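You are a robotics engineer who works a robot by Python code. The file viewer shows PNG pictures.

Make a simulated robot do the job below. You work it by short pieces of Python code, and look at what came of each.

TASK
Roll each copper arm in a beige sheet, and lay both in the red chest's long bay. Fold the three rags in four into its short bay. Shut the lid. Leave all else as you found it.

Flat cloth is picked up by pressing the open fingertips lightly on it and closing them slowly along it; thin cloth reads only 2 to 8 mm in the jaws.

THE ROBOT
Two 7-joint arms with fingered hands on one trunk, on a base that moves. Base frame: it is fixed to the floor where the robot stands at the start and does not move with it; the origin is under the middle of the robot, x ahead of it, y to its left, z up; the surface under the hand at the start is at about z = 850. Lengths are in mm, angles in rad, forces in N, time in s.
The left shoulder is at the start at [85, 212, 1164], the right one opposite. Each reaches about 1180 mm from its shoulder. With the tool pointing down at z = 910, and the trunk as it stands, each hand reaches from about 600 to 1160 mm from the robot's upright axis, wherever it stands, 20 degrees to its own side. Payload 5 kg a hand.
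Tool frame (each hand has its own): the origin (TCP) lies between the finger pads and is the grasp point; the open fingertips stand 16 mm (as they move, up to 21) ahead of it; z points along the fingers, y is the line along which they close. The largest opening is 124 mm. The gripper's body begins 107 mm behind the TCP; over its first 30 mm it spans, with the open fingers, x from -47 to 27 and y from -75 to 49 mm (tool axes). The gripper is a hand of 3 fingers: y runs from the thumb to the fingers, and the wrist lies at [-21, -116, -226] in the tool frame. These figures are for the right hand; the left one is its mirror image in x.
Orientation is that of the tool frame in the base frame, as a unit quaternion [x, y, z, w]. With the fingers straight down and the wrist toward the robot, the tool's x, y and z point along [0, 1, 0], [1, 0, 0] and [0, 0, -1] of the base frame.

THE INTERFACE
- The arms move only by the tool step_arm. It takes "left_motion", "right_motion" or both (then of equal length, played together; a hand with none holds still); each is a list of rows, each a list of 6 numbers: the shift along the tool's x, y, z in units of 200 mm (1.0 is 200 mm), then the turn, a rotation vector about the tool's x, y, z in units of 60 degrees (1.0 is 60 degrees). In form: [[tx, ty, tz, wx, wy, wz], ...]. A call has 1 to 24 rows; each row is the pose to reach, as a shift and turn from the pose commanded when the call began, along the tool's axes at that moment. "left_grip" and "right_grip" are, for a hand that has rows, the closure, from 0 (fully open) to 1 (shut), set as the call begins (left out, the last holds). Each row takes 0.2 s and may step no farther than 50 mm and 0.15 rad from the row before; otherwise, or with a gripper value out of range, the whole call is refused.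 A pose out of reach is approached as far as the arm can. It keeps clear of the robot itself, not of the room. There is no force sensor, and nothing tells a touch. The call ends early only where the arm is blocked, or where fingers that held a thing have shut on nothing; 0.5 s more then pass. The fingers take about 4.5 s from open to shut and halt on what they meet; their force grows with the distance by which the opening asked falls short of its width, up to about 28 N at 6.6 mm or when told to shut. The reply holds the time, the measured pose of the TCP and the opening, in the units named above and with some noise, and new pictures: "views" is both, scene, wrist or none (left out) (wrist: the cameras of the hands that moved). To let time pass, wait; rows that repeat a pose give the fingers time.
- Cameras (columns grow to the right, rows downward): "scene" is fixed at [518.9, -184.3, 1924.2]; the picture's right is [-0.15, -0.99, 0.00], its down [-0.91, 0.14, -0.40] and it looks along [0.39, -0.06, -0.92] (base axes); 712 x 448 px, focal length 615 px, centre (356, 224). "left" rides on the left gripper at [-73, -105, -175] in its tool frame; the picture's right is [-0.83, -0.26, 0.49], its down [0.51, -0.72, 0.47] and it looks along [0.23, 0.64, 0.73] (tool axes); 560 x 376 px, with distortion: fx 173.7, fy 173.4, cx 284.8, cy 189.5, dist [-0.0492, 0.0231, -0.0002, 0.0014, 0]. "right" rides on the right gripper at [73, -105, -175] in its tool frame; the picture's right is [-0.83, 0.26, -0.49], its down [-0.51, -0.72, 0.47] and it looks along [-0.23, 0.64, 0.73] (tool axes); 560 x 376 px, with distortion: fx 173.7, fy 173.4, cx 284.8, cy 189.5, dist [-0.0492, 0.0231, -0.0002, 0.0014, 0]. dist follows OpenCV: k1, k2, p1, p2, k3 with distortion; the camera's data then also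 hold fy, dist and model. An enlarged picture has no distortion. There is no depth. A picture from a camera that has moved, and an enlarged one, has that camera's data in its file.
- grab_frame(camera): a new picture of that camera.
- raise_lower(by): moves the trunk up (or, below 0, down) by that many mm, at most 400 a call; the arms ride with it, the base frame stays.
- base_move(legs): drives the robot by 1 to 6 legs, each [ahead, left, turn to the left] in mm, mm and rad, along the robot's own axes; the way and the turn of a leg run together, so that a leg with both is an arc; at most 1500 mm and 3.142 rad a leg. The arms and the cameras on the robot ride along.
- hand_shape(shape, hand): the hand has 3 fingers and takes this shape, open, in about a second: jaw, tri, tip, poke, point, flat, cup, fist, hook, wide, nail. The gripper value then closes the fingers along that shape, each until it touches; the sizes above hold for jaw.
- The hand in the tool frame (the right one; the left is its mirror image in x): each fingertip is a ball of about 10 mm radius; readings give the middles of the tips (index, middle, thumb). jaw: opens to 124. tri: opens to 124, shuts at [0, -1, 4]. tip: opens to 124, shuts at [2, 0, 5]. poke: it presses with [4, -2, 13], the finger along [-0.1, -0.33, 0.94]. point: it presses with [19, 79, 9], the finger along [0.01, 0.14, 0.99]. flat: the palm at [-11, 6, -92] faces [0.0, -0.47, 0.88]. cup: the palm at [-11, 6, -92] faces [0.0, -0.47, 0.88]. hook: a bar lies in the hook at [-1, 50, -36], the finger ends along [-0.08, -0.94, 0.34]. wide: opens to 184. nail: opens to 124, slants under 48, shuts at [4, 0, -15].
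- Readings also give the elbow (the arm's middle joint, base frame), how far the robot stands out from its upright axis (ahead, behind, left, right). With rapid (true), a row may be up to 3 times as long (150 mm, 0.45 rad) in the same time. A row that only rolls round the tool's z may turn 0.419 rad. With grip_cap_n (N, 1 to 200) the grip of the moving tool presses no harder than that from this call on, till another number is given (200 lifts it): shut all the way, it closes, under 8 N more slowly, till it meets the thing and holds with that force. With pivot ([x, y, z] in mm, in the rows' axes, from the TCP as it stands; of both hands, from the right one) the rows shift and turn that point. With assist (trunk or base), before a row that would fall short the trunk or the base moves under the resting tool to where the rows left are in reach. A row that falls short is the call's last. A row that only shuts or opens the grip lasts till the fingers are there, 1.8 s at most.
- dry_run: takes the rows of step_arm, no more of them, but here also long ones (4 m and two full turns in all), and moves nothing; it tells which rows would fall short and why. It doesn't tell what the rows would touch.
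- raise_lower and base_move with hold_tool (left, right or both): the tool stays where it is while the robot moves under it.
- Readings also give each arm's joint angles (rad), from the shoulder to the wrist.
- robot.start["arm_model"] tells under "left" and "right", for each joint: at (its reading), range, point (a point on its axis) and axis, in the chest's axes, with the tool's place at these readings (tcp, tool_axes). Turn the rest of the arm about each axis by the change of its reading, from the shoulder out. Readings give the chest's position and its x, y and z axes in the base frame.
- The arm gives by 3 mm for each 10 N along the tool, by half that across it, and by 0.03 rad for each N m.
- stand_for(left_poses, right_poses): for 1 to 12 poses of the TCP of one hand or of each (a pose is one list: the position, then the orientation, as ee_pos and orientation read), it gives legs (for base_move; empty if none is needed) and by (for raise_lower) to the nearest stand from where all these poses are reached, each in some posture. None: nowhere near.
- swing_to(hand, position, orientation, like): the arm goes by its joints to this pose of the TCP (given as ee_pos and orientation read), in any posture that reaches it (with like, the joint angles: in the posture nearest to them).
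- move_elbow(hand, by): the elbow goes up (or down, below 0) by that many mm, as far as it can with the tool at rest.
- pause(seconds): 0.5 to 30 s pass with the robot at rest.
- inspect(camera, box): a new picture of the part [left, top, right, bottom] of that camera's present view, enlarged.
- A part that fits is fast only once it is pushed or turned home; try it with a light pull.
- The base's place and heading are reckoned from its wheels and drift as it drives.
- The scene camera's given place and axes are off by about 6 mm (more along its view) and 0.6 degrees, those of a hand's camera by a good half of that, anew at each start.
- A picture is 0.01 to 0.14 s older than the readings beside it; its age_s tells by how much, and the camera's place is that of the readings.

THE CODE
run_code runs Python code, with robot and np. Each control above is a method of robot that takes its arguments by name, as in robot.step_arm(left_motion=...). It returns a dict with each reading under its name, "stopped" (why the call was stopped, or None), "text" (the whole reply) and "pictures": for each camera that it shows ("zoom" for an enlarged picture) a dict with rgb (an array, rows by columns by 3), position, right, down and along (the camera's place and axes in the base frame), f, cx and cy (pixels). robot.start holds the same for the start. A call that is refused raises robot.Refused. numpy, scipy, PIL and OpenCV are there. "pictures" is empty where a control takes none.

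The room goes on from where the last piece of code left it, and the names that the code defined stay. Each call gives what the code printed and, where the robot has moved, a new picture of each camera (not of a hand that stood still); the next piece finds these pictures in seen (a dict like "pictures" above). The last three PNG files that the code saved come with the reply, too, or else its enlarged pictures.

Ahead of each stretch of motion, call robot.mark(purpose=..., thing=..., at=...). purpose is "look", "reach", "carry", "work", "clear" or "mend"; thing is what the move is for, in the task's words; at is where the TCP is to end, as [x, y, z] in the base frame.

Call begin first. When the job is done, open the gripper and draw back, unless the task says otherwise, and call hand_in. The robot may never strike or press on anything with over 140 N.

Request:
begin()

```text
The code runs in /workdir/runs/start0.
time_s: 0.0
left_ee_pos: [700.4, 73.1, 1169.1]
left_orientation: [0.703, 0.711, -0.001, 0.001]
left_opening: 123.7
left_shape: jaw
left_fingertips: [[-9.0, 71.0, 3.8], [15.7, 71.7, 5.5], [-0.6, -71.8, 1.7]]
left_joint angles: [2.327, 0.702, -1.281, 1.99, 1.251, -1.698, 1.227]
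left_elbow: [462.9, 494.1, 1249.0]
right_ee_pos: [580.5, -470.3, 1185.1]
right_orientation: [0.707, 0.708, 0.001, 0.004]
right_opening: 123.7
right_shape: jaw
right_fingertips: [[9.4, 71.8, 4.3], [-15.7, 71.9, 5.2], [0.0, -71.4, 1.8]]
right_joint angles: [0.724, 1.674, 0.351, 2.075, 1.58, -1.405, 0.543]
right_elbow: [109.1, -686.0, 1230.1]
trunk travel left (down, up): [-358.0, 206.0]
robot x, y, heading: [3.0, 1.6, -0.007]
stands out: [790.0, 280.0, 580.0, 770.0]
chest position: [68.3, -0.1, 1175.0]
chest axes: [[0.8466, 0.0001, -0.5323], [-0.0001, 1.0, 0.0], [0.5323, 0.0, 0.8466]]
at 0 s; pictures: scene, right, left
```

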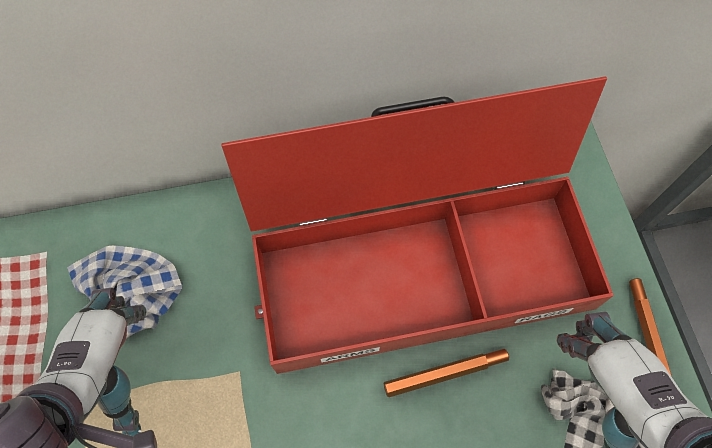

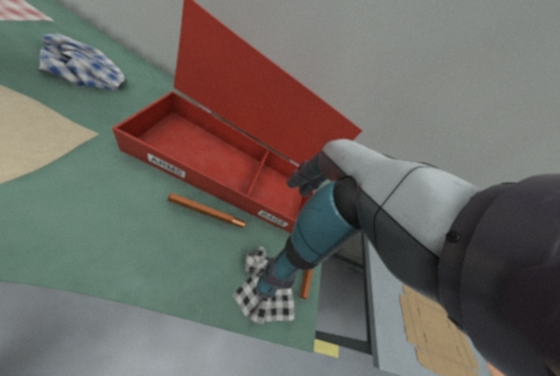

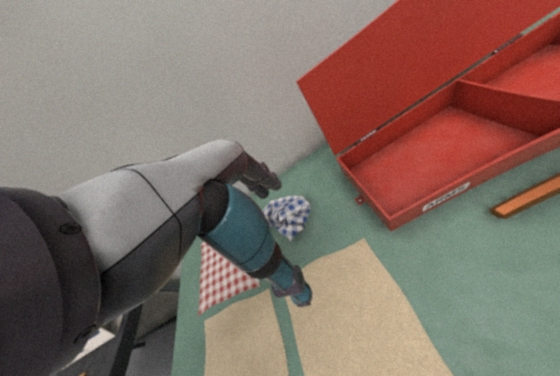

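```python
import numpy as np, cv2, json
from PIL import Image
from scipy.spatial.transform import Rotation as Rot
np.set_printoptions(precision=3, suppress=True, linewidth=150)
S=robot.start
print(S.keys())
for k,v in S['pictures'].items():
    print(k,{a:(b if a!='rgb' else b.shape) for a,b in v.items()})
print(json.dumps(S['arm_model'],default=str)[:3000])
def up(p,name,s=2):
    Image.fromarray(cv2.resize(p['rgb'],None,fx=s,fy=s,interpolation=cv2.INTER_CUBIC)).save(name)
for k in ['scene','left','right']:
    up(S['pictures'][k],k+'.png',2)
```

```text
dict_keys(['stopped', 'text', 'time_s', 'left_ee_pos', 'left_orientation', 'left_opening', 'left_shape', 'left_fingertips', 'left_joint angles', 'left_elbow', 'right_ee_pos', 'right_orientation', 'right_opening', 'right_shape', 'right_fingertips', 'right_joint angles', 'right_elbow', 'trunk travel left (down, up)', 'robot x, y, heading', 'stands out', 'chest position', 'chest axes', 'pictures', 'arm_model'])
scene {'position': array([ 518.9, -184.3, 1924.2]), 'right': array([-0.151, -0.989,  0.   ]), 'down': array([-0.907,  0.138, -0.397]), 'along': array([ 0.392, -0.06 , -0.918]), 'f': 615.4, 'cx': 356.0, 'cy': 224.0, 'age_s': 0.046, 'rgb': (448, 712, 3)}
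right {'position': array([ 473.9, -395.9, 1357.4]), 'right': array([ 0.26 , -0.827,  0.499]), 'down': array([-0.717, -0.511, -0.474]), 'along': array([ 0.646, -0.235, -0.726]), 'f': 173.7, 'cx': 284.8, 'cy': 189.5, 'fy': 173.4, 'dist': array([-0.049,  0.023, -0.   ,  0.001,  0.   ]), 'model': 'radial', 'age_s': 0.044, 'rgb': (376, 560, 3)}
left {'position': array([ 595.8,   -0.4, 1344.1]), 'right': array([-0.254, -0.835, -0.489]), 'down': array([-0.727,  0.498, -0.473]), 'along': array([ 0.638,  0.235, -0.733]), 'f': 173.7, 'cx': 284.8, 'cy': 189.5, 'fy': 173.4, 'dist': array([-0.049,  0.023, -0.   ,  0.001,  0.   ]), 'model': 'radial', 'age_s': 0.032, 'rgb': (376, 560, 3)}
{"left": {"at": [2.32565, 0.70197, -1.28072, 1.98915, 1.25192, -1.69855, 1.22644], "range": [[-1.15192, 2.96706], [-0.40143, 2.56563], [-2.56563, 2.56563], [0.03491, 2.51327], [-2.86234, 2.86234], [-2.00713, 2.00713], [-3.00197, 3.00197]], "point": [[20.0, 127.9, 0.0], [20.0, 211.7, 0.0], [99.8, 304.4, 75.1], [295.2, 494.4, 273.0], [318.1, 373.4, 351.0], [320.2, 93.8, 460.7], [371.5, 94.1, 441.1]], "axis": [[0.0, -1.0, 0.0], [-0.6852, 0.0, 0.7284], [-0.5561, -0.6458, -0.5232], [0.7911, -0.2184, -0.5713], [-0.0068, 0.9309, -0.3653], [-0.3327, -0.3466, -0.877], [-0.9344, -0.004, 0.3561]], "slides": [false, false, false, false, false, false, false], "tcp": [538.3, 73.1, 331.5], "tool_axes": [[-0.0072, 0.9999, -0.0075], [0.8467, 0.0101, 0.5319], [0.532, -0.0026, -0.8467]]}, "right": {"at": [0.72414, 1.67325, 0.35151, 2.07589, 1.58022, -1.40569, 0.54245], "range": [[-1.15192, 2.96706], [-0.40143, 2.56563], [-2.56563, 2.56563], [0.03491, 2.51327], [-2.86234, 2.86234], [-2.00713, 2.00713], [-3.00197, 3.00197]], "point": [[20.0, -128.0, 0.0], [20.0, -211.7, 0.0], [10.3, -354.5, 11.0], [4.7, -686.4, 68.2], [74.4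, -644.6, 189.3], [209.4, -490.8, 409.0], [260.9, -491.0, 389.8]], "axis": [[0.0, -1.0, 0.0], [-0.7491, 0.0, -0.6625], [-0.0678, -0.9948, 0.0766], [-0.8766, 0.096, 0.4715], [0.4497, 0.5122, 0.7318], [0.1796, -0.8544, 0.4877], [0.937, -0.0025, -0.3494]], "slides": [false, false, false, false, false, false, false], "tcp": [428.4, -470.3, 281.1], "tool_axes": [[0.0009, 1.0, -0.0047], [0.8429, 0.0017, 0.538], [0.538, -0.0045, -0.8429]]}}
at 0 s; pictures: scene.png, left.png, right.png
```

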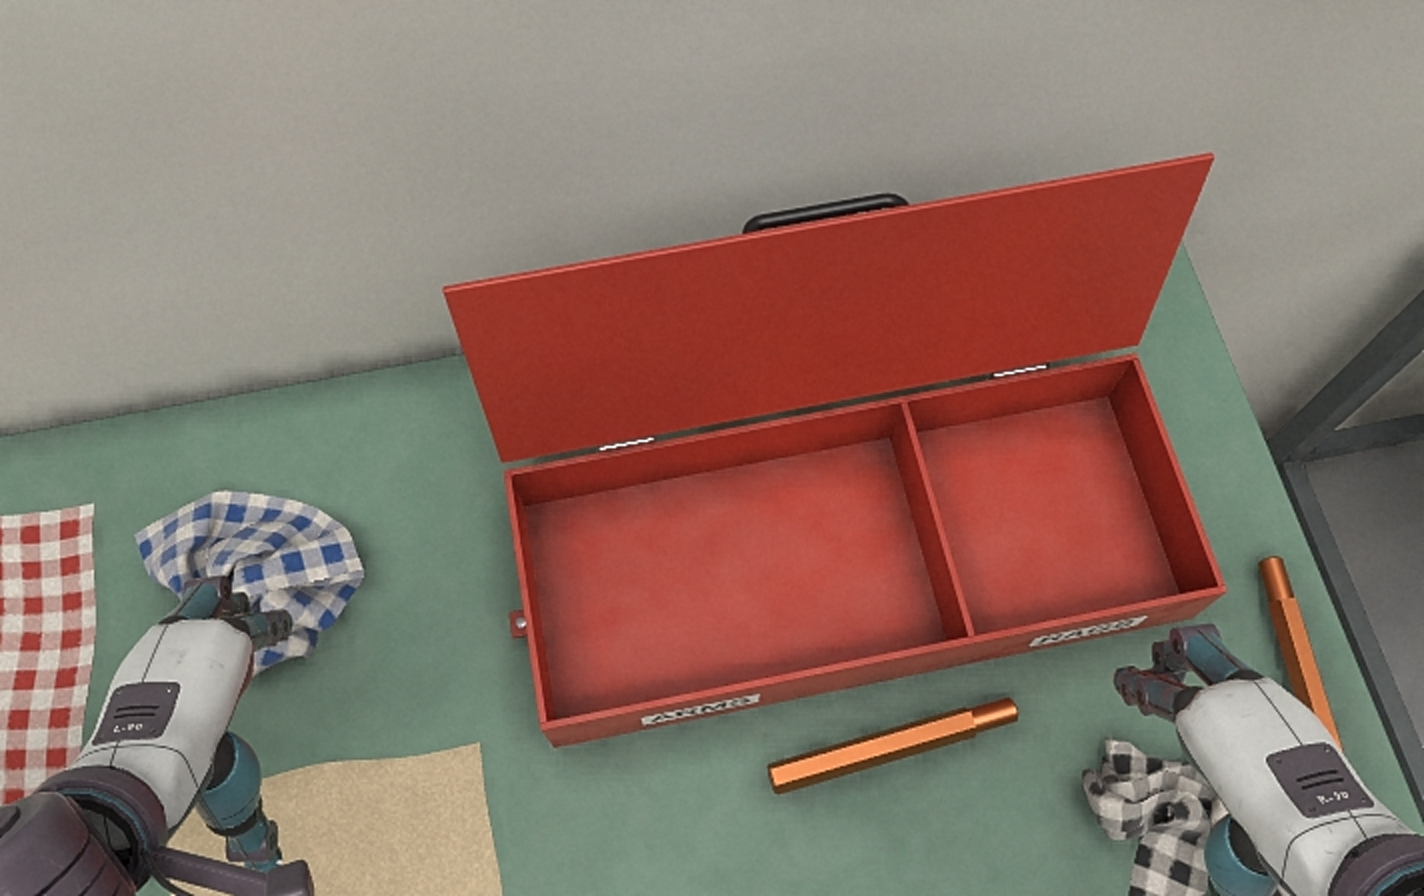

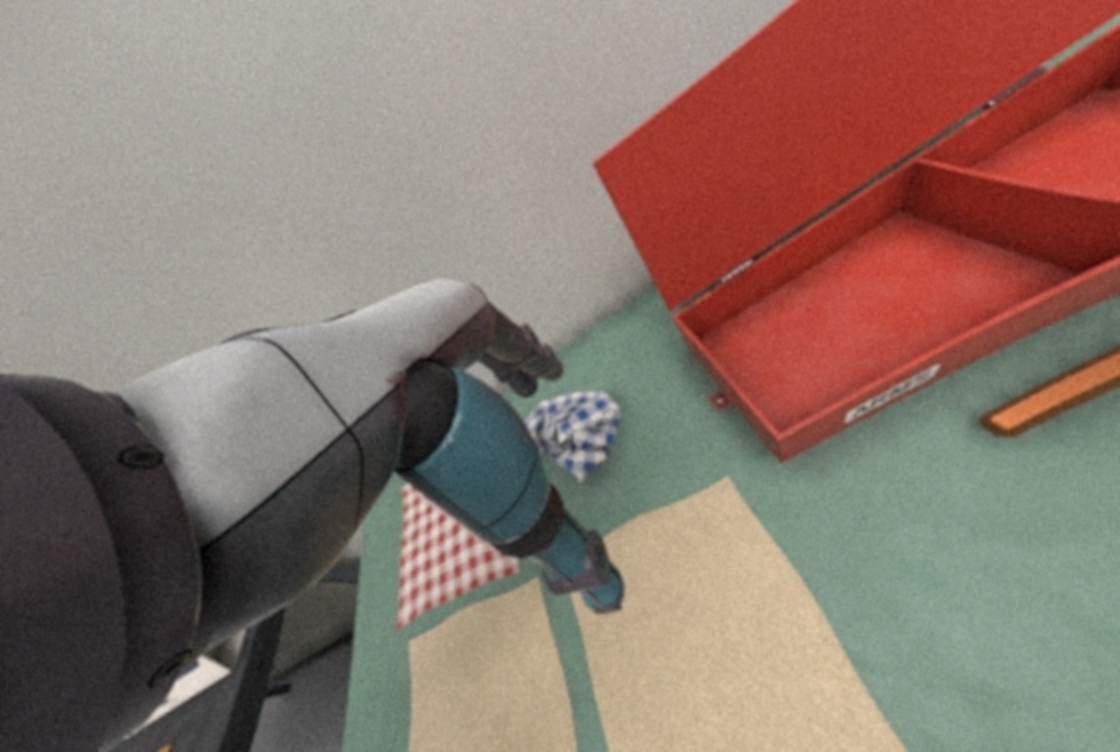

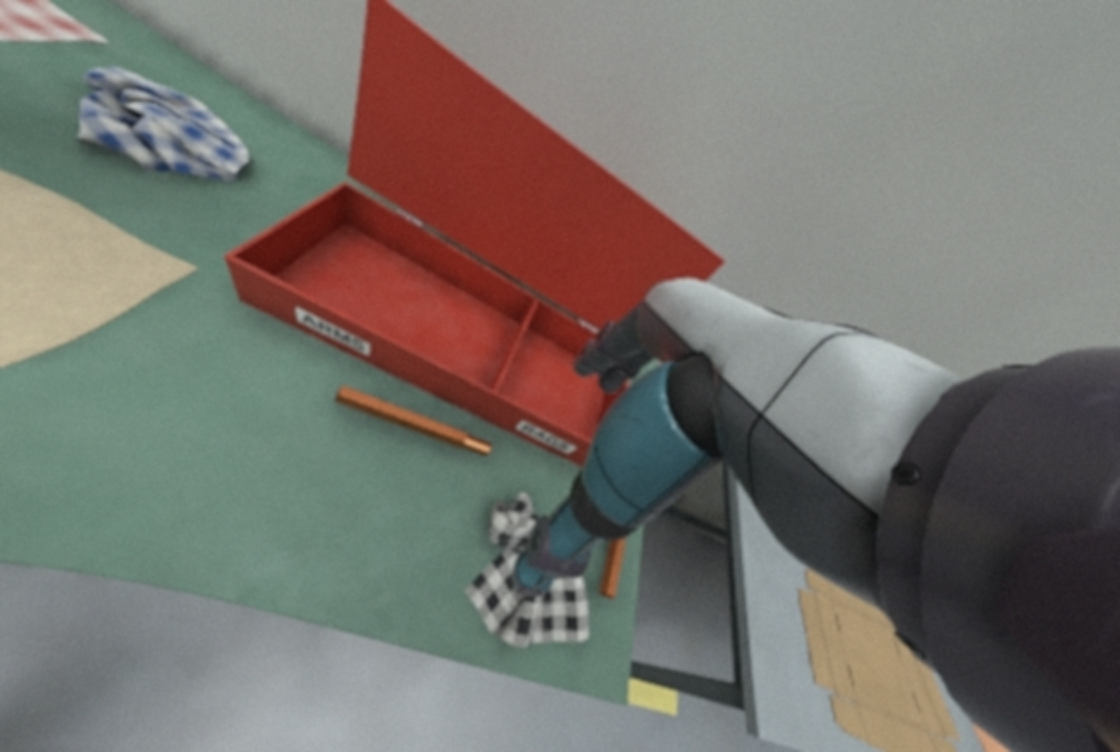

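```python
def ray(p,u,v):
    if 'dist' in p and p.get('dist') is not None:
        K=np.array([[p['f'],0,p['cx']],[0,p.get('fy',p['f']),p['cy']],[0,0,1]])
        xy=cv2.undistortPointsIter(np.array([[[u,v]]],float),K,np.array(p['dist'],float),None,None,(cv2.TERM_CRITERIA_COUNT|cv2.TERM_CRITERIA_EPS,100,1e-9))[0,0]
    else:
        xy=[(u-p['cx'])/p['f'],(v-p['cy'])/p.get('fy',p['f'])]
    d=xy[0]*np.array(p['right'])+xy[1]*np.array(p['down'])+np.array(p['along'])
    return np.array(p['position'],float),d/np.linalg.norm(d)
def onz(p,u,v,z=850):
    o,d=ray(p,u,v); return o+d*(z-o[2])/d[2]
def proj(p,P):
    P=np.asarray(P,float); Q=P-np.array(p['position'])
    z=Q@np.array(p['along']); x=Q@np.array(p['right'])/z; y=Q@np.array(p['down'])/z
    if 'dist' in p and p.get('dist') is not None:
        k1,k2,p1,p2,k3=p['dist']; r2=x*x+y*y; g=1+k1*r2+k2*r2*r2+k3*r2**3
        x,y=x*g+2*p1*x*y+p2*(r2+2*x*x), y*g+p1*(r2+2*y*y)+2*p2*x*y
    u=p['f']*x+p['cx']; v=p.get('fy',p['f'])*y+p['cy']
    u=np.where(z>0,u,-1e4); 
    return np.stack([u,v],-1)
def tri(obs):
    A=np.zeros((3,3));b=np.zeros(3);rs=[]
    for p,u,v in obs:
        o,d=ray(p,u,v);M=np.eye(3)-np.outer(d,d);A+=M;b+=M@o;rs.append((o,d))
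    X=np.linalg.solve(A,b)
    return X,[round(float(np.linalg.norm(np.cross(X-o,d))),1) for o,d in rs]
def top(p,name=None,xr=(350,1250),yr=(-800,900),z=850,s=0.9,grid=100,marks=None):
    # image up=+x, left=+y
    W=int((yr[1]-yr[0])*s);H=int((xr[1]-xr[0])*s)
    yy=yr[1]-(np.arange(W)+.5)/s; xx=xr[1]-(np.arange(H)+.5)/s
    Y,X=np.meshgrid(yy,xx)
    uv=proj(p,np.stack([X,Y,np.full_like(X,z)],-1)).astype(np.float32)
    im=cv2.remap(np.ascontiguousarray(p['rgb']),uv[...,0],uv[...,1],cv2.INTER_CUBIC)
    if grid:
        ov=im.copy()
        for x in range(int(np.ceil(xr[0]/grid))*grid,int(xr[1])+1,grid):
            r=int((xr[1]-x)*s); cv2.line(ov,(0,r),(W,r),(255,255,0),1)
        for y in range(int(np.ceil(yr[0]/grid))*grid,int(yr[1])+1,grid):
            c=int((yr[1]-y)*s); cv2.line(ov,(c,0),(c,H),(255,255,0),1)
        im=cv2.addWeighted(ov,.35,im,.65,0)
        for x in range(int(np.ceil(xr[0]/grid))*grid,int(xr[1])+1,grid):
            r=int((xr[1]-x)*s); cv2.putText(im,str(x),(2,r-2),0,.42,(255,255,0),1,cv2.LINE_AA)
        for y in range(int(np.ceil(yr[0]/grid))*grid,int(yr[1])+1,grid):
            c=int((yr[1]-y)*s); cv2.putText(im,str(y),(c+2,12),0,.42,(255,255,0),1,cv2.LINE_AA)
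    if marks is not None:
        for m in marks:
            cv2.drawMarker(im,(int((yr[1]-m[1])*s),int((xr[1]-m[0])*s)),(255,0,255),cv2.MARKER_CROSS,12,1)
    if name: Image.fromarray(im).save(name)
    return im
P0=S['pictures']
for k in P0: top(P0[k],'top_'+k+'.png',xr=(250,1250))
# triangulate chest corners
print(tri([(P0['scene'],555/2,745/2),(P0['left'],783/2,461/2),(P0['right'],241/2,301/2)]))
print(tri([(P0['scene'],545/2,724/2),(P0['left'],781/2,440/2),(P0['right'],227/2,256/2)]))
print(tri([(P0['scene'],507/2,471/2),(P0['left'],674/2,317/2),(P0['right'],345/2,184/2)]))
print(tri([(P0['scene'],480/2,743/2),(P0['left'],728/2,476/2),(P0['right'],197/2,268/2)]))
print(tri([(P0['scene'],444/2,288/2),(P0['left'],594/2,164/2)]))
print(tri([(P0['scene'],1214/2,154/2),(P0['right'],725/2,261/2)]))
print(tri([(P0['scene'],94/2,504/2),(P0['right'],107/2,42/2)]))
```

```text
(array([728.339, -75.557, 845.423]), [5.1, 3.6, 4.8])
(array([728.897, -76.009, 927.957]), [4.9, 5.0, 5.1])
(array([955.149, -62.588, 928.413]), [7.6, 7.2, 3.2])
(array([740.115,  -9.603, 845.716]), [6.6, 5.5, 5.1])
(array([ 996.553,  -57.72 , 1166.83 ]), [6.6, 6.6])
(array([1015.787, -631.014, 1177.45 ]), [3.0, 3.0])
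(array([1005.88 ,  319.99 ,  857.583]), [0.9, 0.9])
at 0 s; pictures: top_scene.png, top_right.png, top_left.png
```

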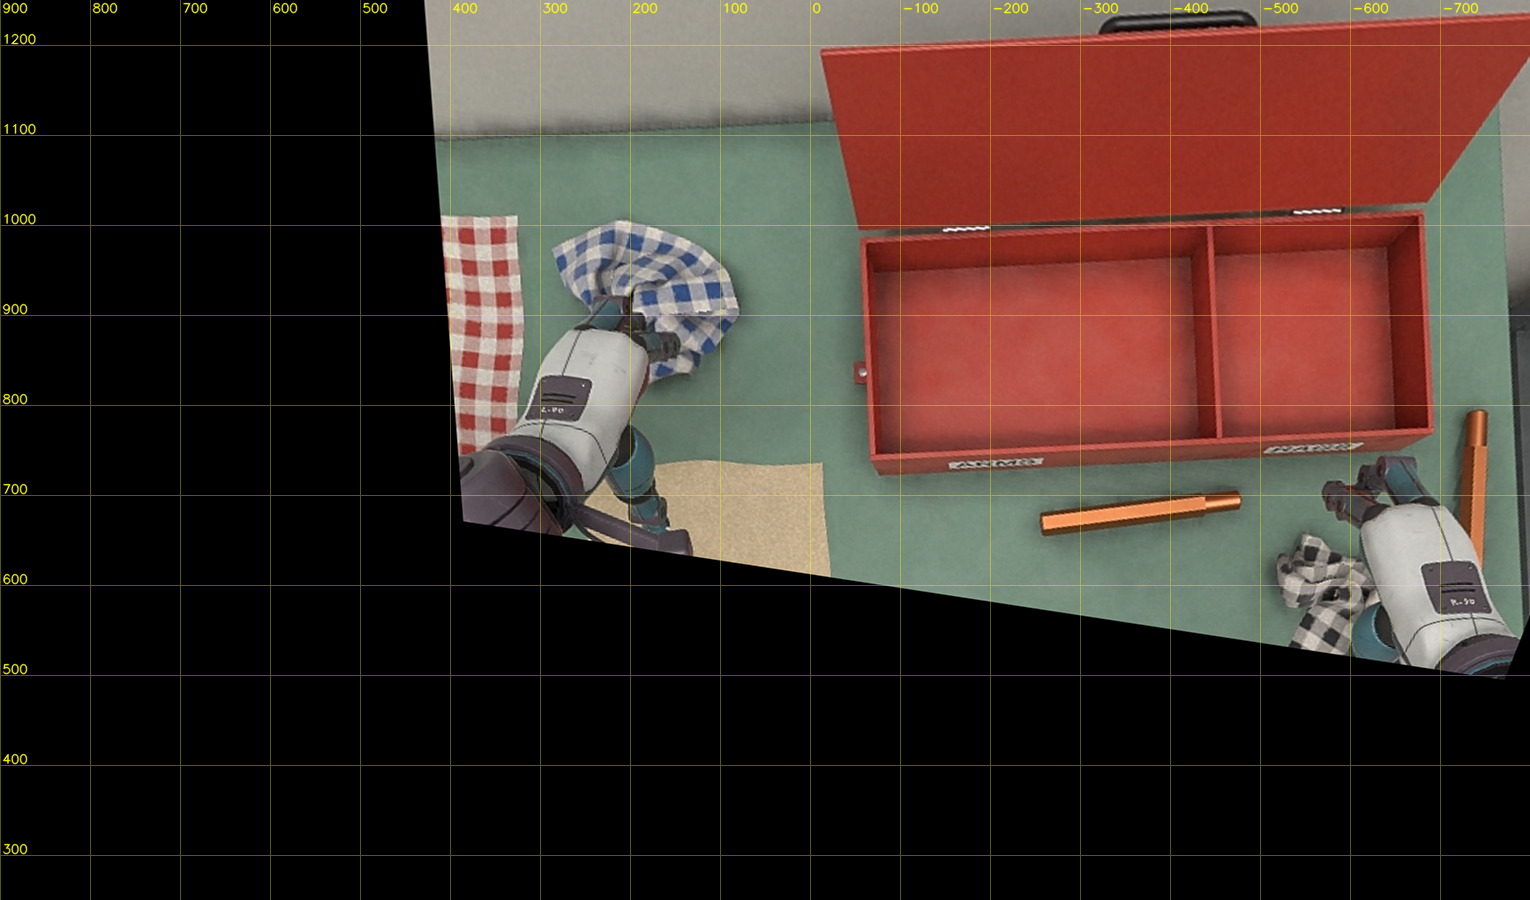

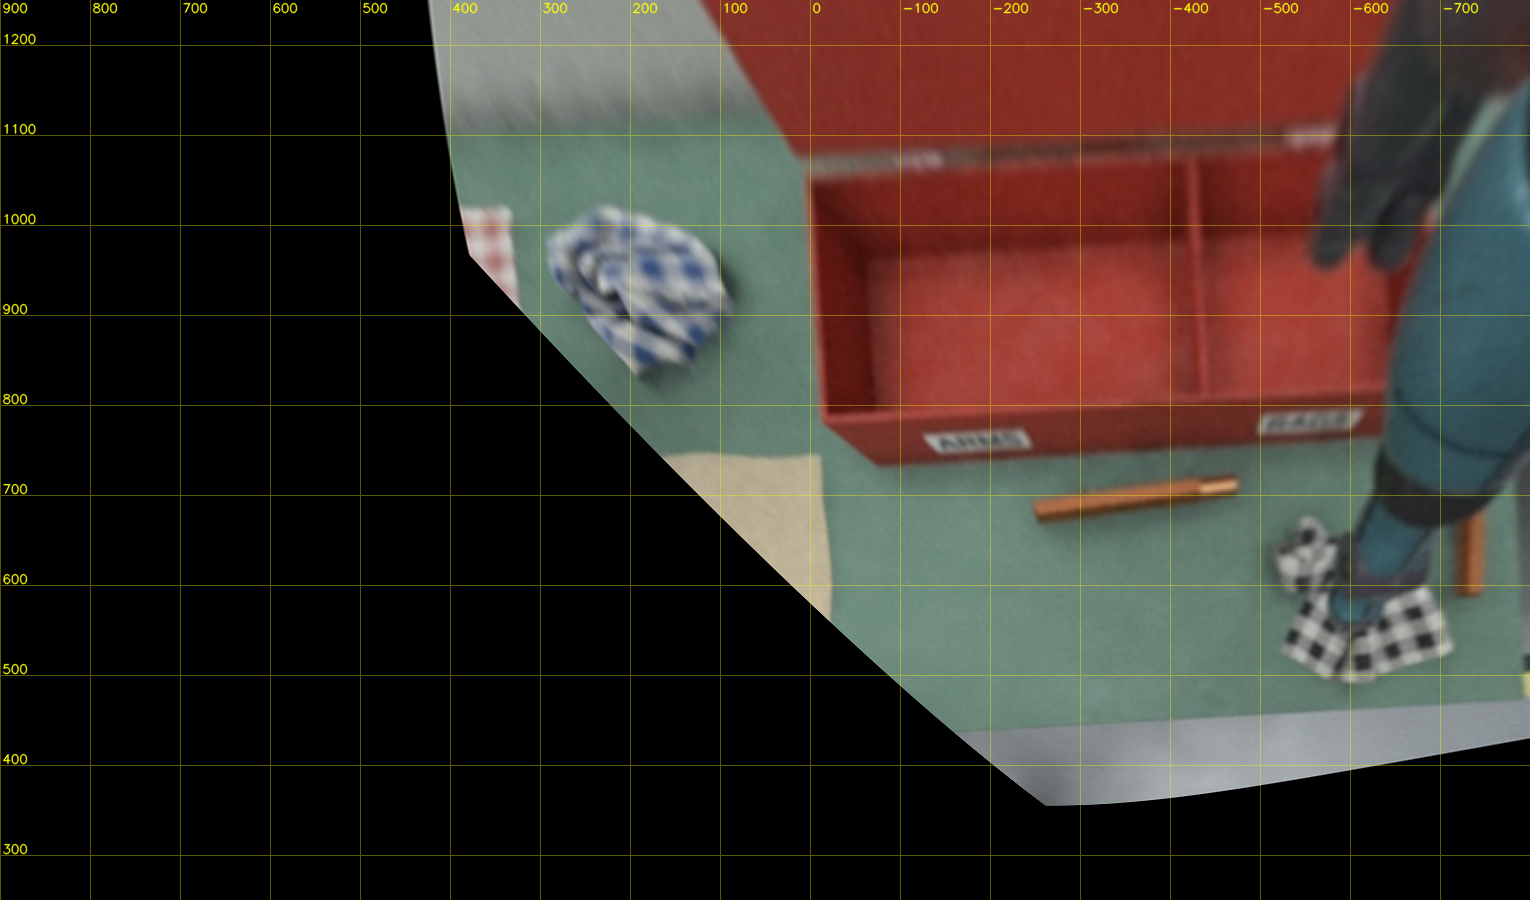

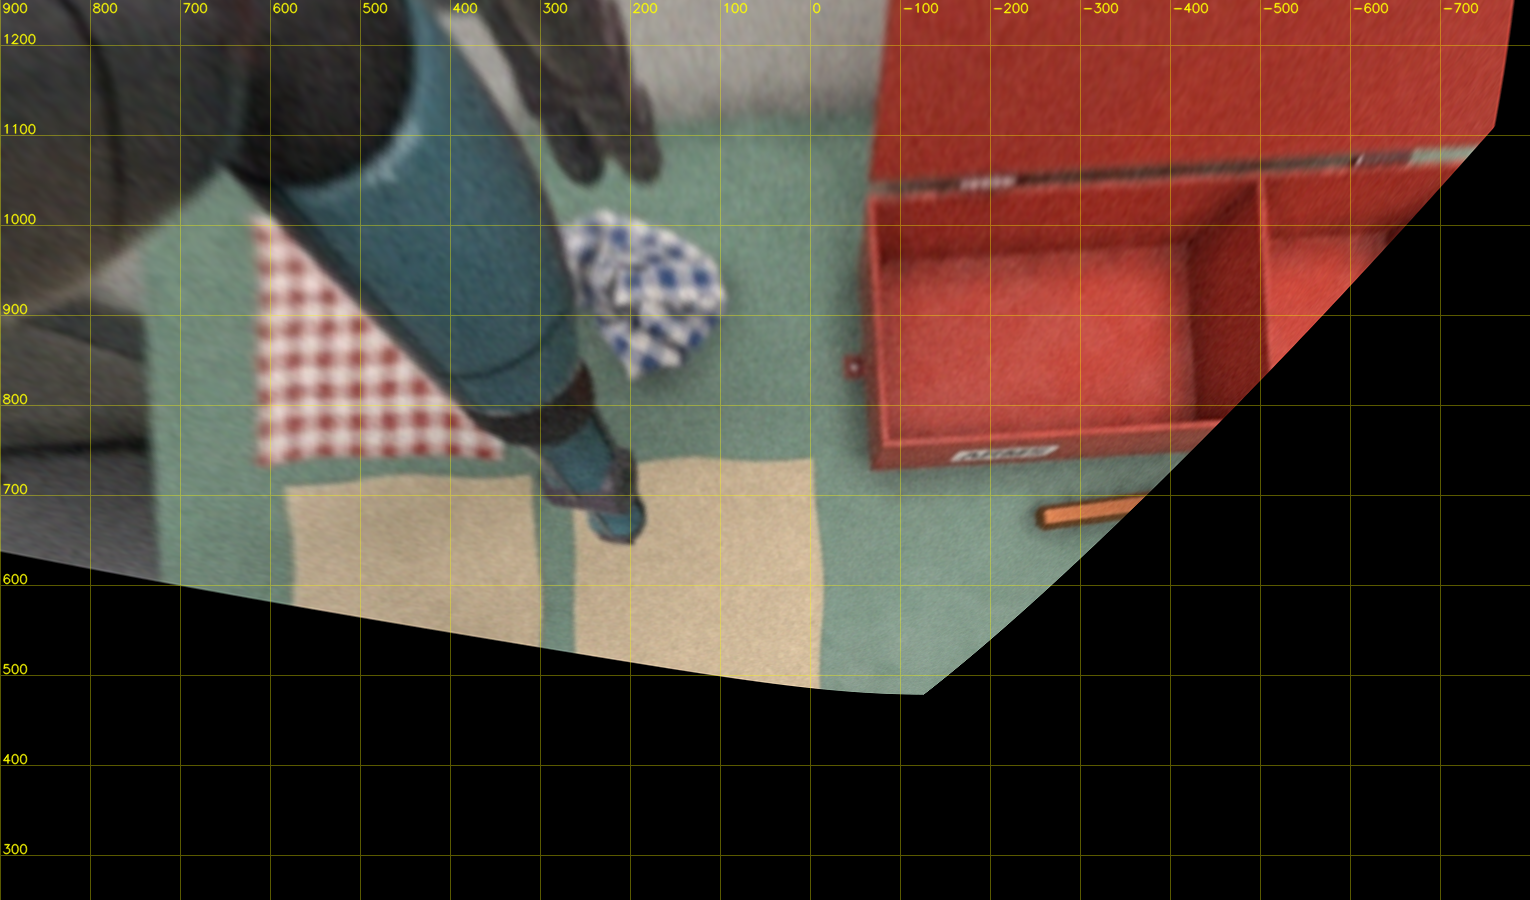

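```python
def zoom(cam,box,name=None):
    r=robot.inspect(camera=cam,box=[int(b) for b in box]); p=r['pictures']['zoom']
    if name: Image.fromarray(p['rgb']).save(name)
    return p
z1=zoom('scene',[375,320,525,420],'z1.png')
z2=zoom('scene',[55,235,205,345],'z2.png')
z3=zoom('right',[210,220,340,340],'z3.png')
for z in (z1,z2,z3): print({a:(b if a!='rgb' else b.shape) for a,b in z.items()})
```

```text
{'position': array([ 518.9, -184.3, 1924.2]), 'right': array([-0.151, -0.989,  0.   ]), 'down': array([-0.907,  0.138, -0.397]), 'along': array([ 0.392, -0.06 , -0.918]), 'f': 2757.1, 'cx': -65.1, 'cy': -430.1, 'age_s': 0.046, 'rgb': (448, 712, 3)}
{'position': array([ 518.9, -184.3, 1924.2]), 'right': array([-0.151, -0.989,  0.   ]), 'down': array([-0.907,  0.138, -0.397]), 'along': array([ 0.392, -0.06 , -0.918]), 'f': 2506.5, 'cx': 1276.4, 'cy': -44.8, 'age_s': 0.046, 'rgb': (448, 712, 3)}
{'position': array([ 473.9, -395.9, 1357.4]), 'right': array([ 0.26 , -0.827,  0.499]), 'down': array([-0.717, -0.511, -0.474]), 'along': array([ 0.646, -0.235, -0.726]), 'f': 523.6, 'cx': 311.3, 'cy': -92.4, 'age_s': 0.044, 'rgb': (375, 560, 3)}
at 0 s; pictures: z1.png, z2.png, z3.png
```

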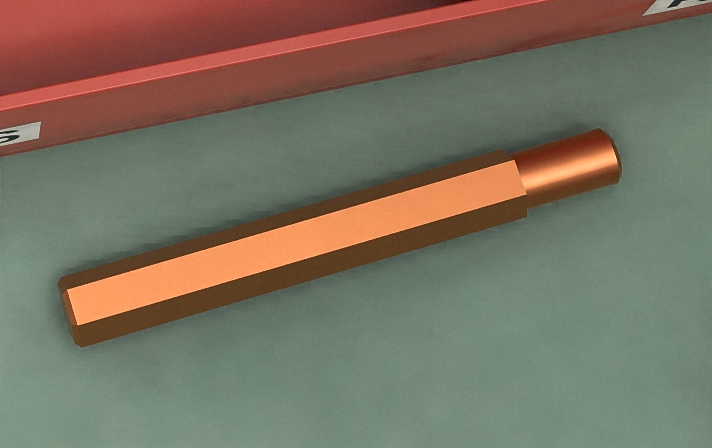

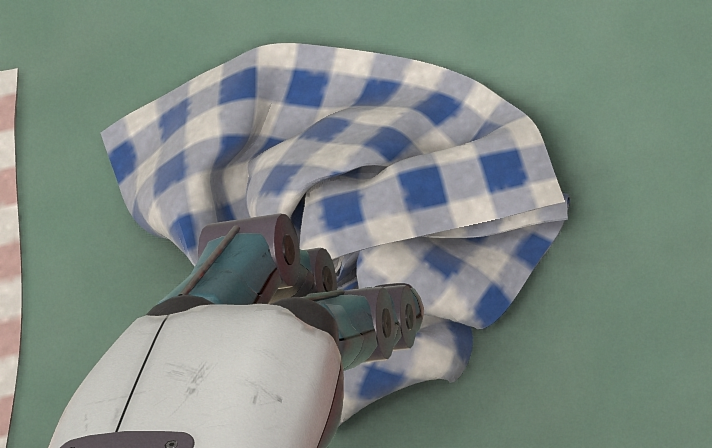

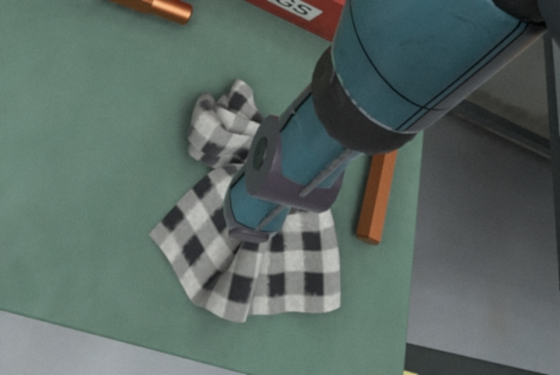

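```python
for n,(u,v) in dict(a=(57,279),b=(83,348),c=(508,150),d=(527,217),e=(66,289),f=(77,324),g=(514,160),h=(526,194),i=(600,128),j=(617,182)).items():
    print(n,onz(z1,u,v,862 if n in 'abcdij' else 874))
AM=S['arm_model']
def fk_chest(side,q):
    m=AM[side]; R=np.eye(3); t=np.zeros(3); pts=[];axs=[]
    for i in range(7):
        a=np.array(m['axis'][i]);a/=np.linalg.norm(a);p=np.array(m['point'][i])
        pts.append(R@p+t);axs.append(R@a)
        Ri=Rot.from_rotvec(a*(q[i]-m['at'][i])).as_matrix()
        t=R@(p-Ri@p)+t; R=R@Ri
    T=np.array(m['tool_axes']).T
    U,_,Vt=np.linalg.svd(T);T=U@Vt
    return R@np.array(m['tcp'])+t, R@T, np.array(pts),np.array(axs)
ST=dict(S)
def chestT(st=None):
    st=st or ST
    return np.array(st['chest position']),np.array(st['chest axes']).T
def fk(side,q,ch=None):
    c,C=ch or chestT(); p,R,pts,ax=fk_chest(side,q)
    return c+C@p,C@R,c+pts@C.T,ax@C.T
for s_ in ('left','right'):
    p,R,pts,ax=fk(s_,S[s_+'_joint angles'])
    print(s_,p);print(pts);print('tool frame pts',(pts-p)@R);print(ax@R)
print(S['text'])
```

```text
a [ 677.458 -255.127  862.   ]
b [ 651.044 -260.489  862.   ]
c [ 699.301 -434.833  862.   ]
d [ 673.324 -436.07   862.   ]
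e [ 671.557 -257.03   874.   ]
f [ 658.407 -258.912  874.   ]
g [ 693.218 -433.375  874.   ]
h [ 680.027 -434.872  874.   ]
i [ 702.231 -471.904  862.   ]
j [ 681.069 -473.258  862.   ]
left [ 700.415   72.86  1169.848]
[[  85.219  127.802 1164.354]
 [  85.211  211.602 1164.354]
 [ 192.705  304.313 1185.601]
 [ 463.366  494.339 1249.487]
 [ 524.127  373.271 1303.352]
 [ 584.006   93.582 1395.043]
 [ 617.109   93.876 1351.222]]
tool frame pts [[  61.048 -614.654    4.083]
 [ 144.844 -613.833    3.868]
 [ 236.43  -505.38   -17.394]
 [ 423.596 -232.712  -81.209]
 [ 301.791 -173.04  -134.64 ]
 [  21.282 -115.742 -225.496]
 [  21.363  -82.726 -181.606]]
[[-1.    -0.01   0.003]
 [-0.001 -0.192 -0.982]
 [-0.638 -0.756  0.148]
 [-0.219  0.363  0.906]
 [ 0.934 -0.191  0.303]
 [-0.337 -0.752  0.567]
 [-0.    -0.602 -0.799]]
right [ 580.963 -470.707 1185.037]
[[  85.245 -128.098 1164.354]
 [  85.253 -211.798 1164.354]
 [  82.895 -354.588 1178.936]
 [ 108.611 -686.455 1230.569]
 [ 232.153 -644.746 1295.909]
 [ 463.584 -491.117 1409.871]
 [ 496.969 -491.347 1366.208]]
tool frame pts [[ 342.972 -495.672   15.78 ]
 [ 259.273 -495.712   16.138]
 [ 116.422 -498.05     2.15 ]
 [-215.68  -472.166  -47.886]
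 [-174.323 -348.146 -112.548]
 [ -21.318 -115.834 -225.562]
 [ -21.378  -82.751 -181.666]]
[[-1.    -0.     0.004]
 [ 0.001 -0.988  0.155]
 [-0.995 -0.016 -0.098]
 [ 0.093 -0.485 -0.87 ]
 [ 0.51   0.774 -0.376]
 [-0.856  0.413 -0.311]
 [ 0.     0.602  0.799]]
time_s: 0.0
left_ee_pos: [700.4, 73.1, 1169.1]
left_orientation: [0.703, 0.711, -0.001, 0.001]
left_opening: 123.7
left_shape: jaw
left_fingertips: [[-9.0, 71.0, 3.8], [15.7, 71.7, 5.5], [-0.6, -71.8, 1.7]]
left_joint angles: [2.327, 0.702, -1.281, 1.99, 1.251, -1.698, 1.227]
left_elbow: [462.9, 494.1, 1249.0]
right_ee_pos: [580.5, -470.3, 1185.1]
right_orientation: [0.707, 0.708, 0.001, 0.004]
right_opening: 123.7
right_shape: jaw
right_fingertips: [[9.4, 71.8, 4.3], [-15.7, 71.9, 5.2], [0.0, -71.4, 1.8]]
right_joint angles: [0.724, 1.674, 0.351, 2.075, 1.58, -1.405, 0.543]
right_elbow: [109.1, -686.0, 1230.1]
trunk travel left (down, up): [-358.0, 206.0]
robot x, y, heading: [3.0, 1.6, -0.007]
stands out: [790.0, 280.0, 580.0, 770.0]
chest position: [68.3, -0.1, 1175.0]
chest axes: [[0.8466, 0.0001, -0.5323], [-0.0001, 1.0, 0.0], [0.5323, 0.0, 0.8466]]
at 0 s; pictures: none, as the robot has not moved
```

```python
z4=zoom('right',[290,200,500,376],'z4.png')
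z5=zoom('scene',[560,120,712,400],'z5.png')
z6=zoom('left',[0,230,260,376],'z6.png')
for (u,v) in [(728/2,470/2),(752/2,735/2),(745/2,700/2),(628/2,703/2),(637/2,560/2)]:
    o,d=ray(P0['right'],u,v)
    print([ (o+d*(z-o[2])/d[2]).round() for z in (400,700,850,950,1050)])
for (u,v) in [(637,225),(712,143),(645,232),(712,395)]:
    o,d=ray(P0['scene'],u,v)
    print([ (o+d*(z-o[2])/d[2]).round() for z in (0,400,700,850,950,1050)])
```

```text
[array([ 1360., -1552.,   400.]), array([ 1082., -1190.,   700.]), array([  944., -1009.,   850.]), array([ 851., -888.,  950.]), array([ 758., -767., 1050.])]
[array([  506., -1611.,   400.]), array([  496., -1230.,   700.]), array([  491., -1040.,   850.]), array([ 487., -913.,  950.]), array([ 484., -786., 1050.])]
[array([  577., -1591.,   400.]), array([  545., -1217.,   700.]), array([  529., -1030.,   850.]), array([ 518., -905.,  950.]), array([ 507., -780., 1050.])]
[array([  476., -1154.,   400.]), array([ 476., -916.,  700.]), array([ 475., -797.,  850.]), array([ 475., -718.,  950.]), array([ 475., -639., 1050.])]
[array([  820., -1123.,   400.]), array([ 712., -895.,  700.]), array([ 658., -781.,  850.]), array([ 621., -705.,  950.]), array([ 585., -629., 1050.])]
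[array([ 1194., -1255.,     0.]), array([ 1053., -1032.,   400.]), array([ 948., -865.,  700.]), array([ 896., -782.,  850.]), array([ 860., -726.,  950.]), array([ 825., -671., 1050.])]
[array([ 1463., -1629.,    -0.]), array([ 1267., -1329.,   400.]), array([ 1119., -1103.,   700.]), array([1046., -991.,  850.]), array([ 997., -916.,  950.]), array([ 948., -841., 1050.])]
[array([ 1165., -1273.,     0.]), array([ 1030., -1047.,   400.]), array([ 930., -877.,  700.]), array([ 879., -792.,  850.]), array([ 846., -735.,  950.]), array([ 812., -679., 1050.])]
[array([  618., -1295.,     0.]), array([  598., -1064.,   400.]), array([ 582., -891.,  700.]), array([ 574., -804.,  850.]), array([ 569., -746.,  950.]), array([ 564., -689., 1050.])]
at 0 s; pictures: z4.png, z5.png, z6.png
```

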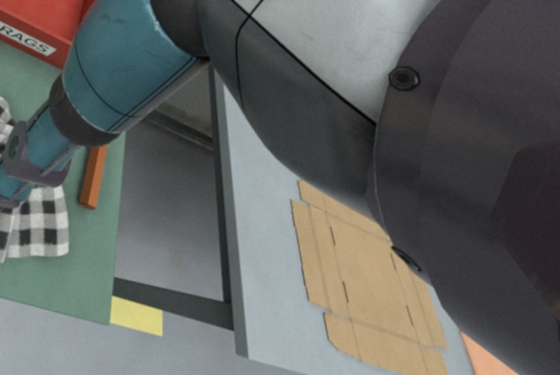

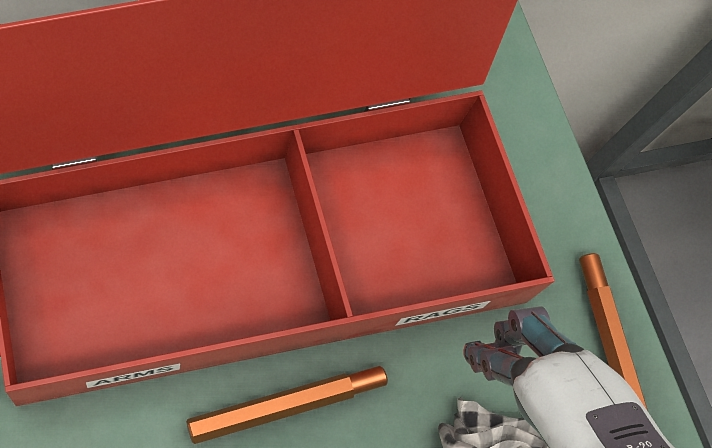

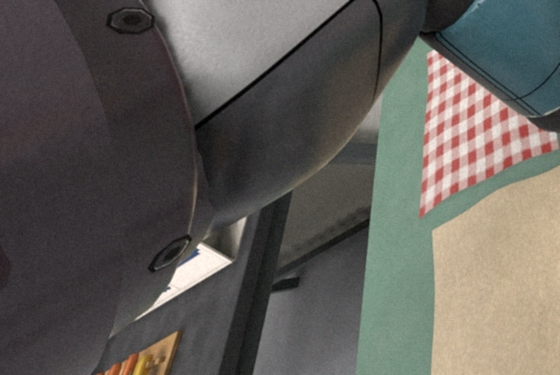

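```python
from scipy.spatial.transform import Slerp
from scipy.optimize import least_squares
R0=np.array([[0,1,0],[1,0,0],[0,0,-1.]]).T
def ORI(yaw=0,tilt=0,roll=0):
    # yaw about base z; tilt>0: fingers point forward (wrist lower); roll about the yawed forward axis
    return Rot.from_euler('ZXY',[yaw,roll,-tilt],degrees=True).as_matrix()@R0
def quat(R): return Rot.from_matrix(R).as_quat().tolist()
def pose7(p,R): return [float(x) for x in p]+quat(R)
def meas(side,st=None):
    st=st or ST
    return np.array(st[side+'_ee_pos'],float),Rot.from_quat(st[side+'_orientation']).as_matrix()
CMD={s:meas(s) for s in ('left','right')}
def sync(*sides):
    for s in sides or ('left','right'): CMD[s]=meas(s)
def upd(r):
    for k,v in r.items():
        if k!='pictures': ST[k]=v
    return r
def ypr(R):
    e=Rot.from_matrix(R@R0.T).as_euler('ZXY',degrees=True); return np.array([e[0],-e[2],e[1]])
def tips(side):
    p,R=meas(side); return p+np.array(ST[side+'_fingertips'])@R.T
def show(*sides):
    for s in sides or ('left','right'):
        p,R=meas(s); print(s,'pos',p.round(1),'ytr',ypr(R).round(1),'err',(p-CMD[s][0]).round(1),'open',ST[s+'_opening'],'tips',tips(s).round(1).tolist())
    if ST.get('stopped'): print('STOPPED',ST['stopped'])
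def rows_of(side,poses):
    p0,Rc=CMD[side]
    return [list(map(float,np.r_[Rc.T@(np.array(p)-p0)/200,Rot.from_matrix(Rc.T@R).as_rotvec()/np.radians(60)])) for p,R in poses]
def dense(start,wps,blend=40,n=60):
    # waypoints -> dense list, corners rounded; equal parameter per leg (keeps two hands in step)
    pts=[start]+[(np.array(p,float),R) for p,R in wps]
    P=np.array([p for p,_ in pts]); sl=Slerp(np.arange(len(pts)),Rot.from_matrix(np.array([R for _,R in pts])))
    t=np.linspace(0,len(pts)-1,n*(len(pts)-1)+1)
    X=np.stack([np.interp(t,np.arange(len(pts)),P[:,k]) for k in range(3)],1)
    for i in range(1,len(pts)-1):
        la=np.linalg.norm(P[i]-P[i-1]);lb=np.linalg.norm(P[i+1]-P[i])
        if min(la,lb)<1e-3 or blend<=0: continue
        a=min(blend/la,.5);b=min(blend/lb,.5)
        A=P[i]+(P[i-1]-P[i])*a;B=P[i]+(P[i+1]-P[i])*b
        m=(t>=i-a)&(t<=i+b); u=np.where(t[m]<i,.5*(t[m]-(i-a))/a,.5+.5*(t[m]-i)/b)[:,None]
        X[m]=(1-u)**2*A+2*u*(1-u)*P[i]+u*u*B
    return X,sl(t)
def plan(wp,v=42,w=0.125,blend=40,vend=None):
    D={s:dense(CMD[s],wp[s],blend) for s in wp}
    c=None
    for s,(X,Q) in D.items():
        d=np.maximum(np.linalg.norm(np.diff(X,axis=0),axis=1)/v,(Q[:-1].inv()*Q[1:]).magnitude()/w)
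        c=d if c is None else np.maximum(c,d)
    cum=np.r_[0,np.cumsum(c+1e-9)]; L=cum[-1]
    # ease in and out
    ss=np.linspace(0,L,400); sp=np.minimum(1,np.minimum(0.45+0.55*ss/0.9,(vend or 0.3)+0.7*(L-ss)/1.5))
    tt=np.r_[0,np.cumsum(np.diff(ss)/((sp[1:]+sp[:-1])/2))]
    N=max(1,int(np.ceil(tt[-1])))
    idx=np.interp(np.interp(np.linspace(0,tt[-1],N+1)[1:],tt,ss),cum,np.arange(len(cum)))
    out={}
    for s,(X,Q) in D.items():
        sl=Slerp(np.arange(len(X)),Q); idc=np.clip(idx,0,len(X)-1)
        out[s]=[(np.array([np.interp(i,np.arange(len(X)),X[:,k]) for k in range(3)]),sl(i).as_matrix()) for i in idc]
    return out
def G(op): return float(np.clip(1-op/124.,0,1))
def play(paths,grip=None,**kw):
    N=len(next(iter(paths.values()))); k=int(np.ceil(N/24)); b=np.linspace(0,N,k+1).round().astype(int)
    for j in range(k):
        a={}
        for s in paths:
            a[s+'_motion']=rows_of(s,paths[s][b[j]:b[j+1]])
            if grip and s in grip and j==0: a[s+'_grip']=grip[s]
        r=upd(robot.step_arm(**a,**kw))
        if r['stopped']:
            print('STOP:',r['stopped']); sync(*paths.keys()); return r
        for s in paths: CMD[s]=paths[s][b[j+1]-1]
    return r
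def move(left=None,right=None,lg=None,rg=None,v=42,w=0.125,blend=40,vend=None,hold=0,**kw):
    wp={s:x for s,x in (('left',left),('right',right)) if x is not None}
    pa=plan(wp,v,w,blend,vend)
    for s in pa: pa[s]+= [pa[s][-1]]*hold
    return play(pa,{s:g for s,g in (('left',lg),('right',rg)) if g is not None},**kw)
def dry(left=None,right=None):
    a={s+'_motion':rows_of(s,x) for s,x in (('left',left),('right',right)) if x is not None}
    r=robot.dry_run(**a); print(r['text']); return r
def ik(side,p,R,q0=None,ch=None):
    q0=np.array(ST[side+'_joint angles'] if q0 is None else q0); lo,hi=np.array(AM[side]['range']).T
    def f(q):
        pp,RR,_,_=fk(side,q,ch); return np.r_[pp-p,300*Rot.from_matrix(R.T@RR).as_rotvec(),2*(q-q0)]
    r=least_squares(f,np.clip(q0,lo+.03,hi-.03),bounds=(lo+.02,hi-.02))
    return r.x,np.linalg.norm(r.fun[:6])
print(robot.grab_frame(camera='scene').keys())
print('rod2', onz(P0['scene'],636,279,862), onz(z3,369,241,862), onz(z3,383,153,862))
dry(left=[(np.array([677,-362,1000]),ORI(7)),(np.array([677,-362,868]),ORI(7))],right=[(np.array([690,-736,1000]),ORI(88)),(np.array([690,-736,868]),ORI(88))])
for yc in (130,440):
    Lp=[pose7([x,yc+90,z],ORI(-5,t)) for x,z,t in [(720,866,0),(600,890,35),(620,850,15),(360,850,15)]]
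    Rp=[pose7([x,yc-90,z],ORI(5,t)) for x,z,t in [(720,866,0),(600,890,35),(620,850,15),(360,850,15)]]
    print(robot.stand_for(left_poses=Lp,right_poses=Rp)['text'])
```

```text
dict_keys(['stopped', 'text', 'taken', 'pictures'])
rod2 [ 789.284 -738.302  862.   ] [ 585.055 -727.617  862.   ] [ 668.618 -726.766  862.   ]
every row is in reach
left fingertips at the last pose, as now bent (base frame): [[748.0, -362.0, 864.0], [746.0, -337.0, 863.0], [605.0, -371.0, 866.0]]
right fingertips at the last pose, as now bent (base frame): [[684.0, -665.0, 864.0], [709.0, -665.0, 863.0], [688.0, -808.0, 866.0]]
legs: []
by: 200.0
legs: []
by: 0.0
at 0 s; pictures: scene
```

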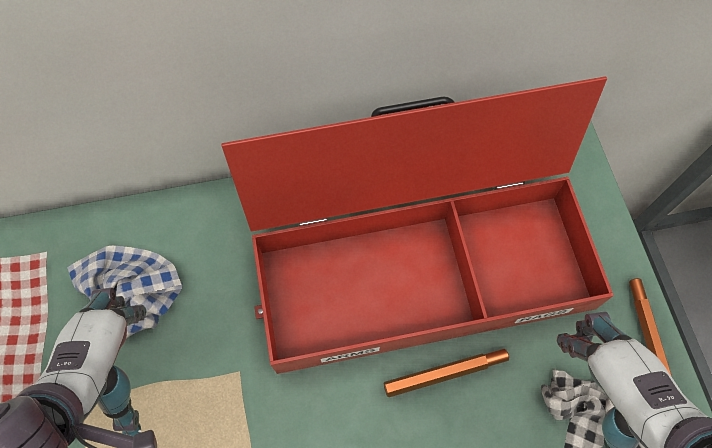

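```python
robot.mark(purpose='reach',thing='the two copper arms',at=[668,-362,950])
r=move(left=[((668,-362,950),ORI(7,20))],right=[((686,-733,950),ORI(88,0))],lg=G(54),rg=G(54))
show(); print(ST['left_fingertips'],ST['right_fingertips'],ST['left_joint angles'],ST['right_joint angles'],ST['chest position'],ST['time_s'])
```

```text
left pos [ 667.4 -362.3  949.6] ytr [ 7.1 20.   0.1] err [-0.6 -0.3 -0.4] open 53.7 tips [[704.6, -365.8, 957.1], [701.7, -342.6, 957.8], [633.1, -367.0, 932.5]]
right pos [ 687.  -733.1  949.5] ytr [88.1  0.2 -0.1] err [ 1.  -0.1 -0.5] open 53.5 tips [[680.1, -696.9, 944.1], [703.3, -696.3, 945.0], [685.2, -770.4, 946.1]]
[[-8.1, 36.9, 5.4], [15.3, 37.1, 4.8], [-0.5, -38.4, 4.2]] [[8.1, 35.9, 5.5], [-15.0, 37.3, 4.7], [0.5, -37.4, 3.2]] [2.162, -0.223, -1.682, 1.58, 0.66, -1.796, 1.866] [-0.602, 2.093, 0.651, 0.702, 2.714, -1.684, -2.056] [68.8, -0.1, 1174.2] 3.4
at 3 s; pictures: scene, right, left
```

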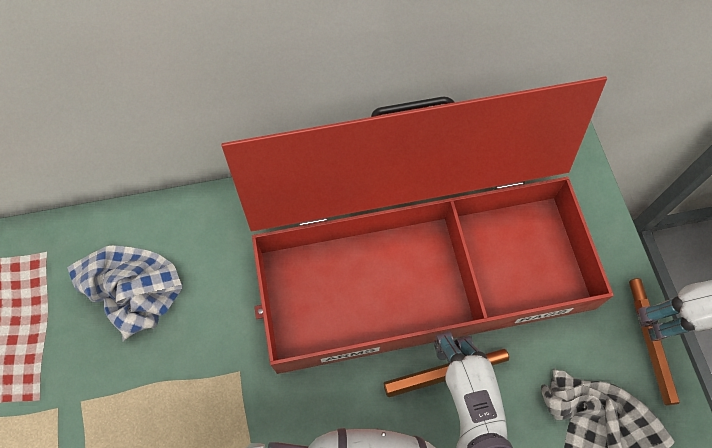

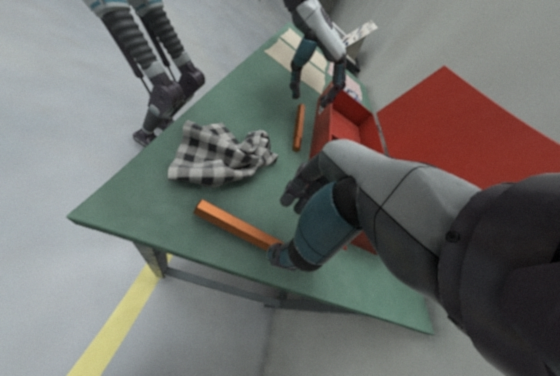

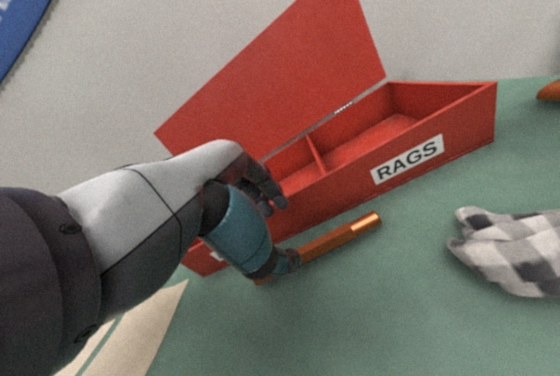

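```python
P1=dict(seen)
za=zoom('right',[265,0,385,160],'za.png')
zb=zoom('left',[230,180,410,300],'zb.png')
zc=zoom('right',[170,160,320,280],'zc.png')
zd=zoom('scene',[530,265,712,448])
ze=zoom('scene',[375,320,525,420])
```

```text
at 3 s; pictures: za.png, zb.png, zc.png
```

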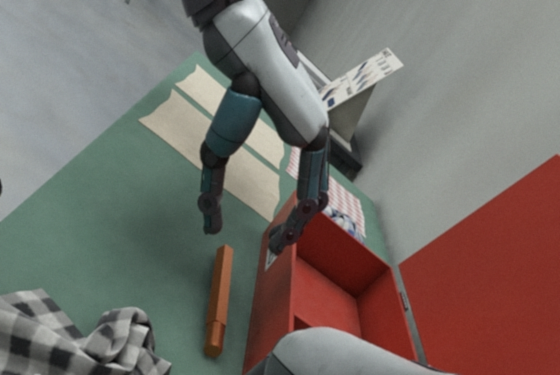

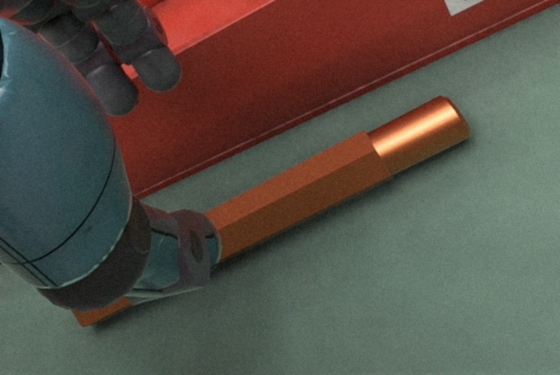

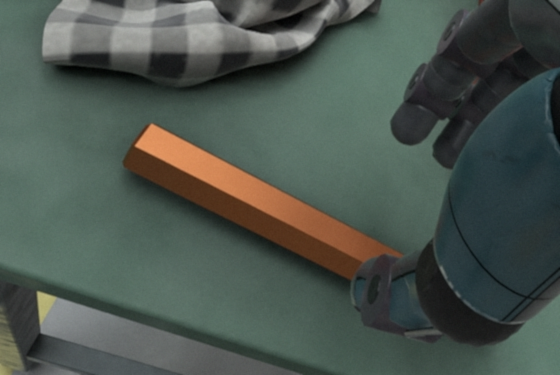

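```python
Image.fromarray(zd['rgb']).save('zd.png');Image.fromarray(ze['rgb']).save('ze.png')
zblue=zoom('scene',[55,235,205,345],'zblue.png')
```

```text
at 3 s; pictures: zd.png, ze.png, zblue.png
```

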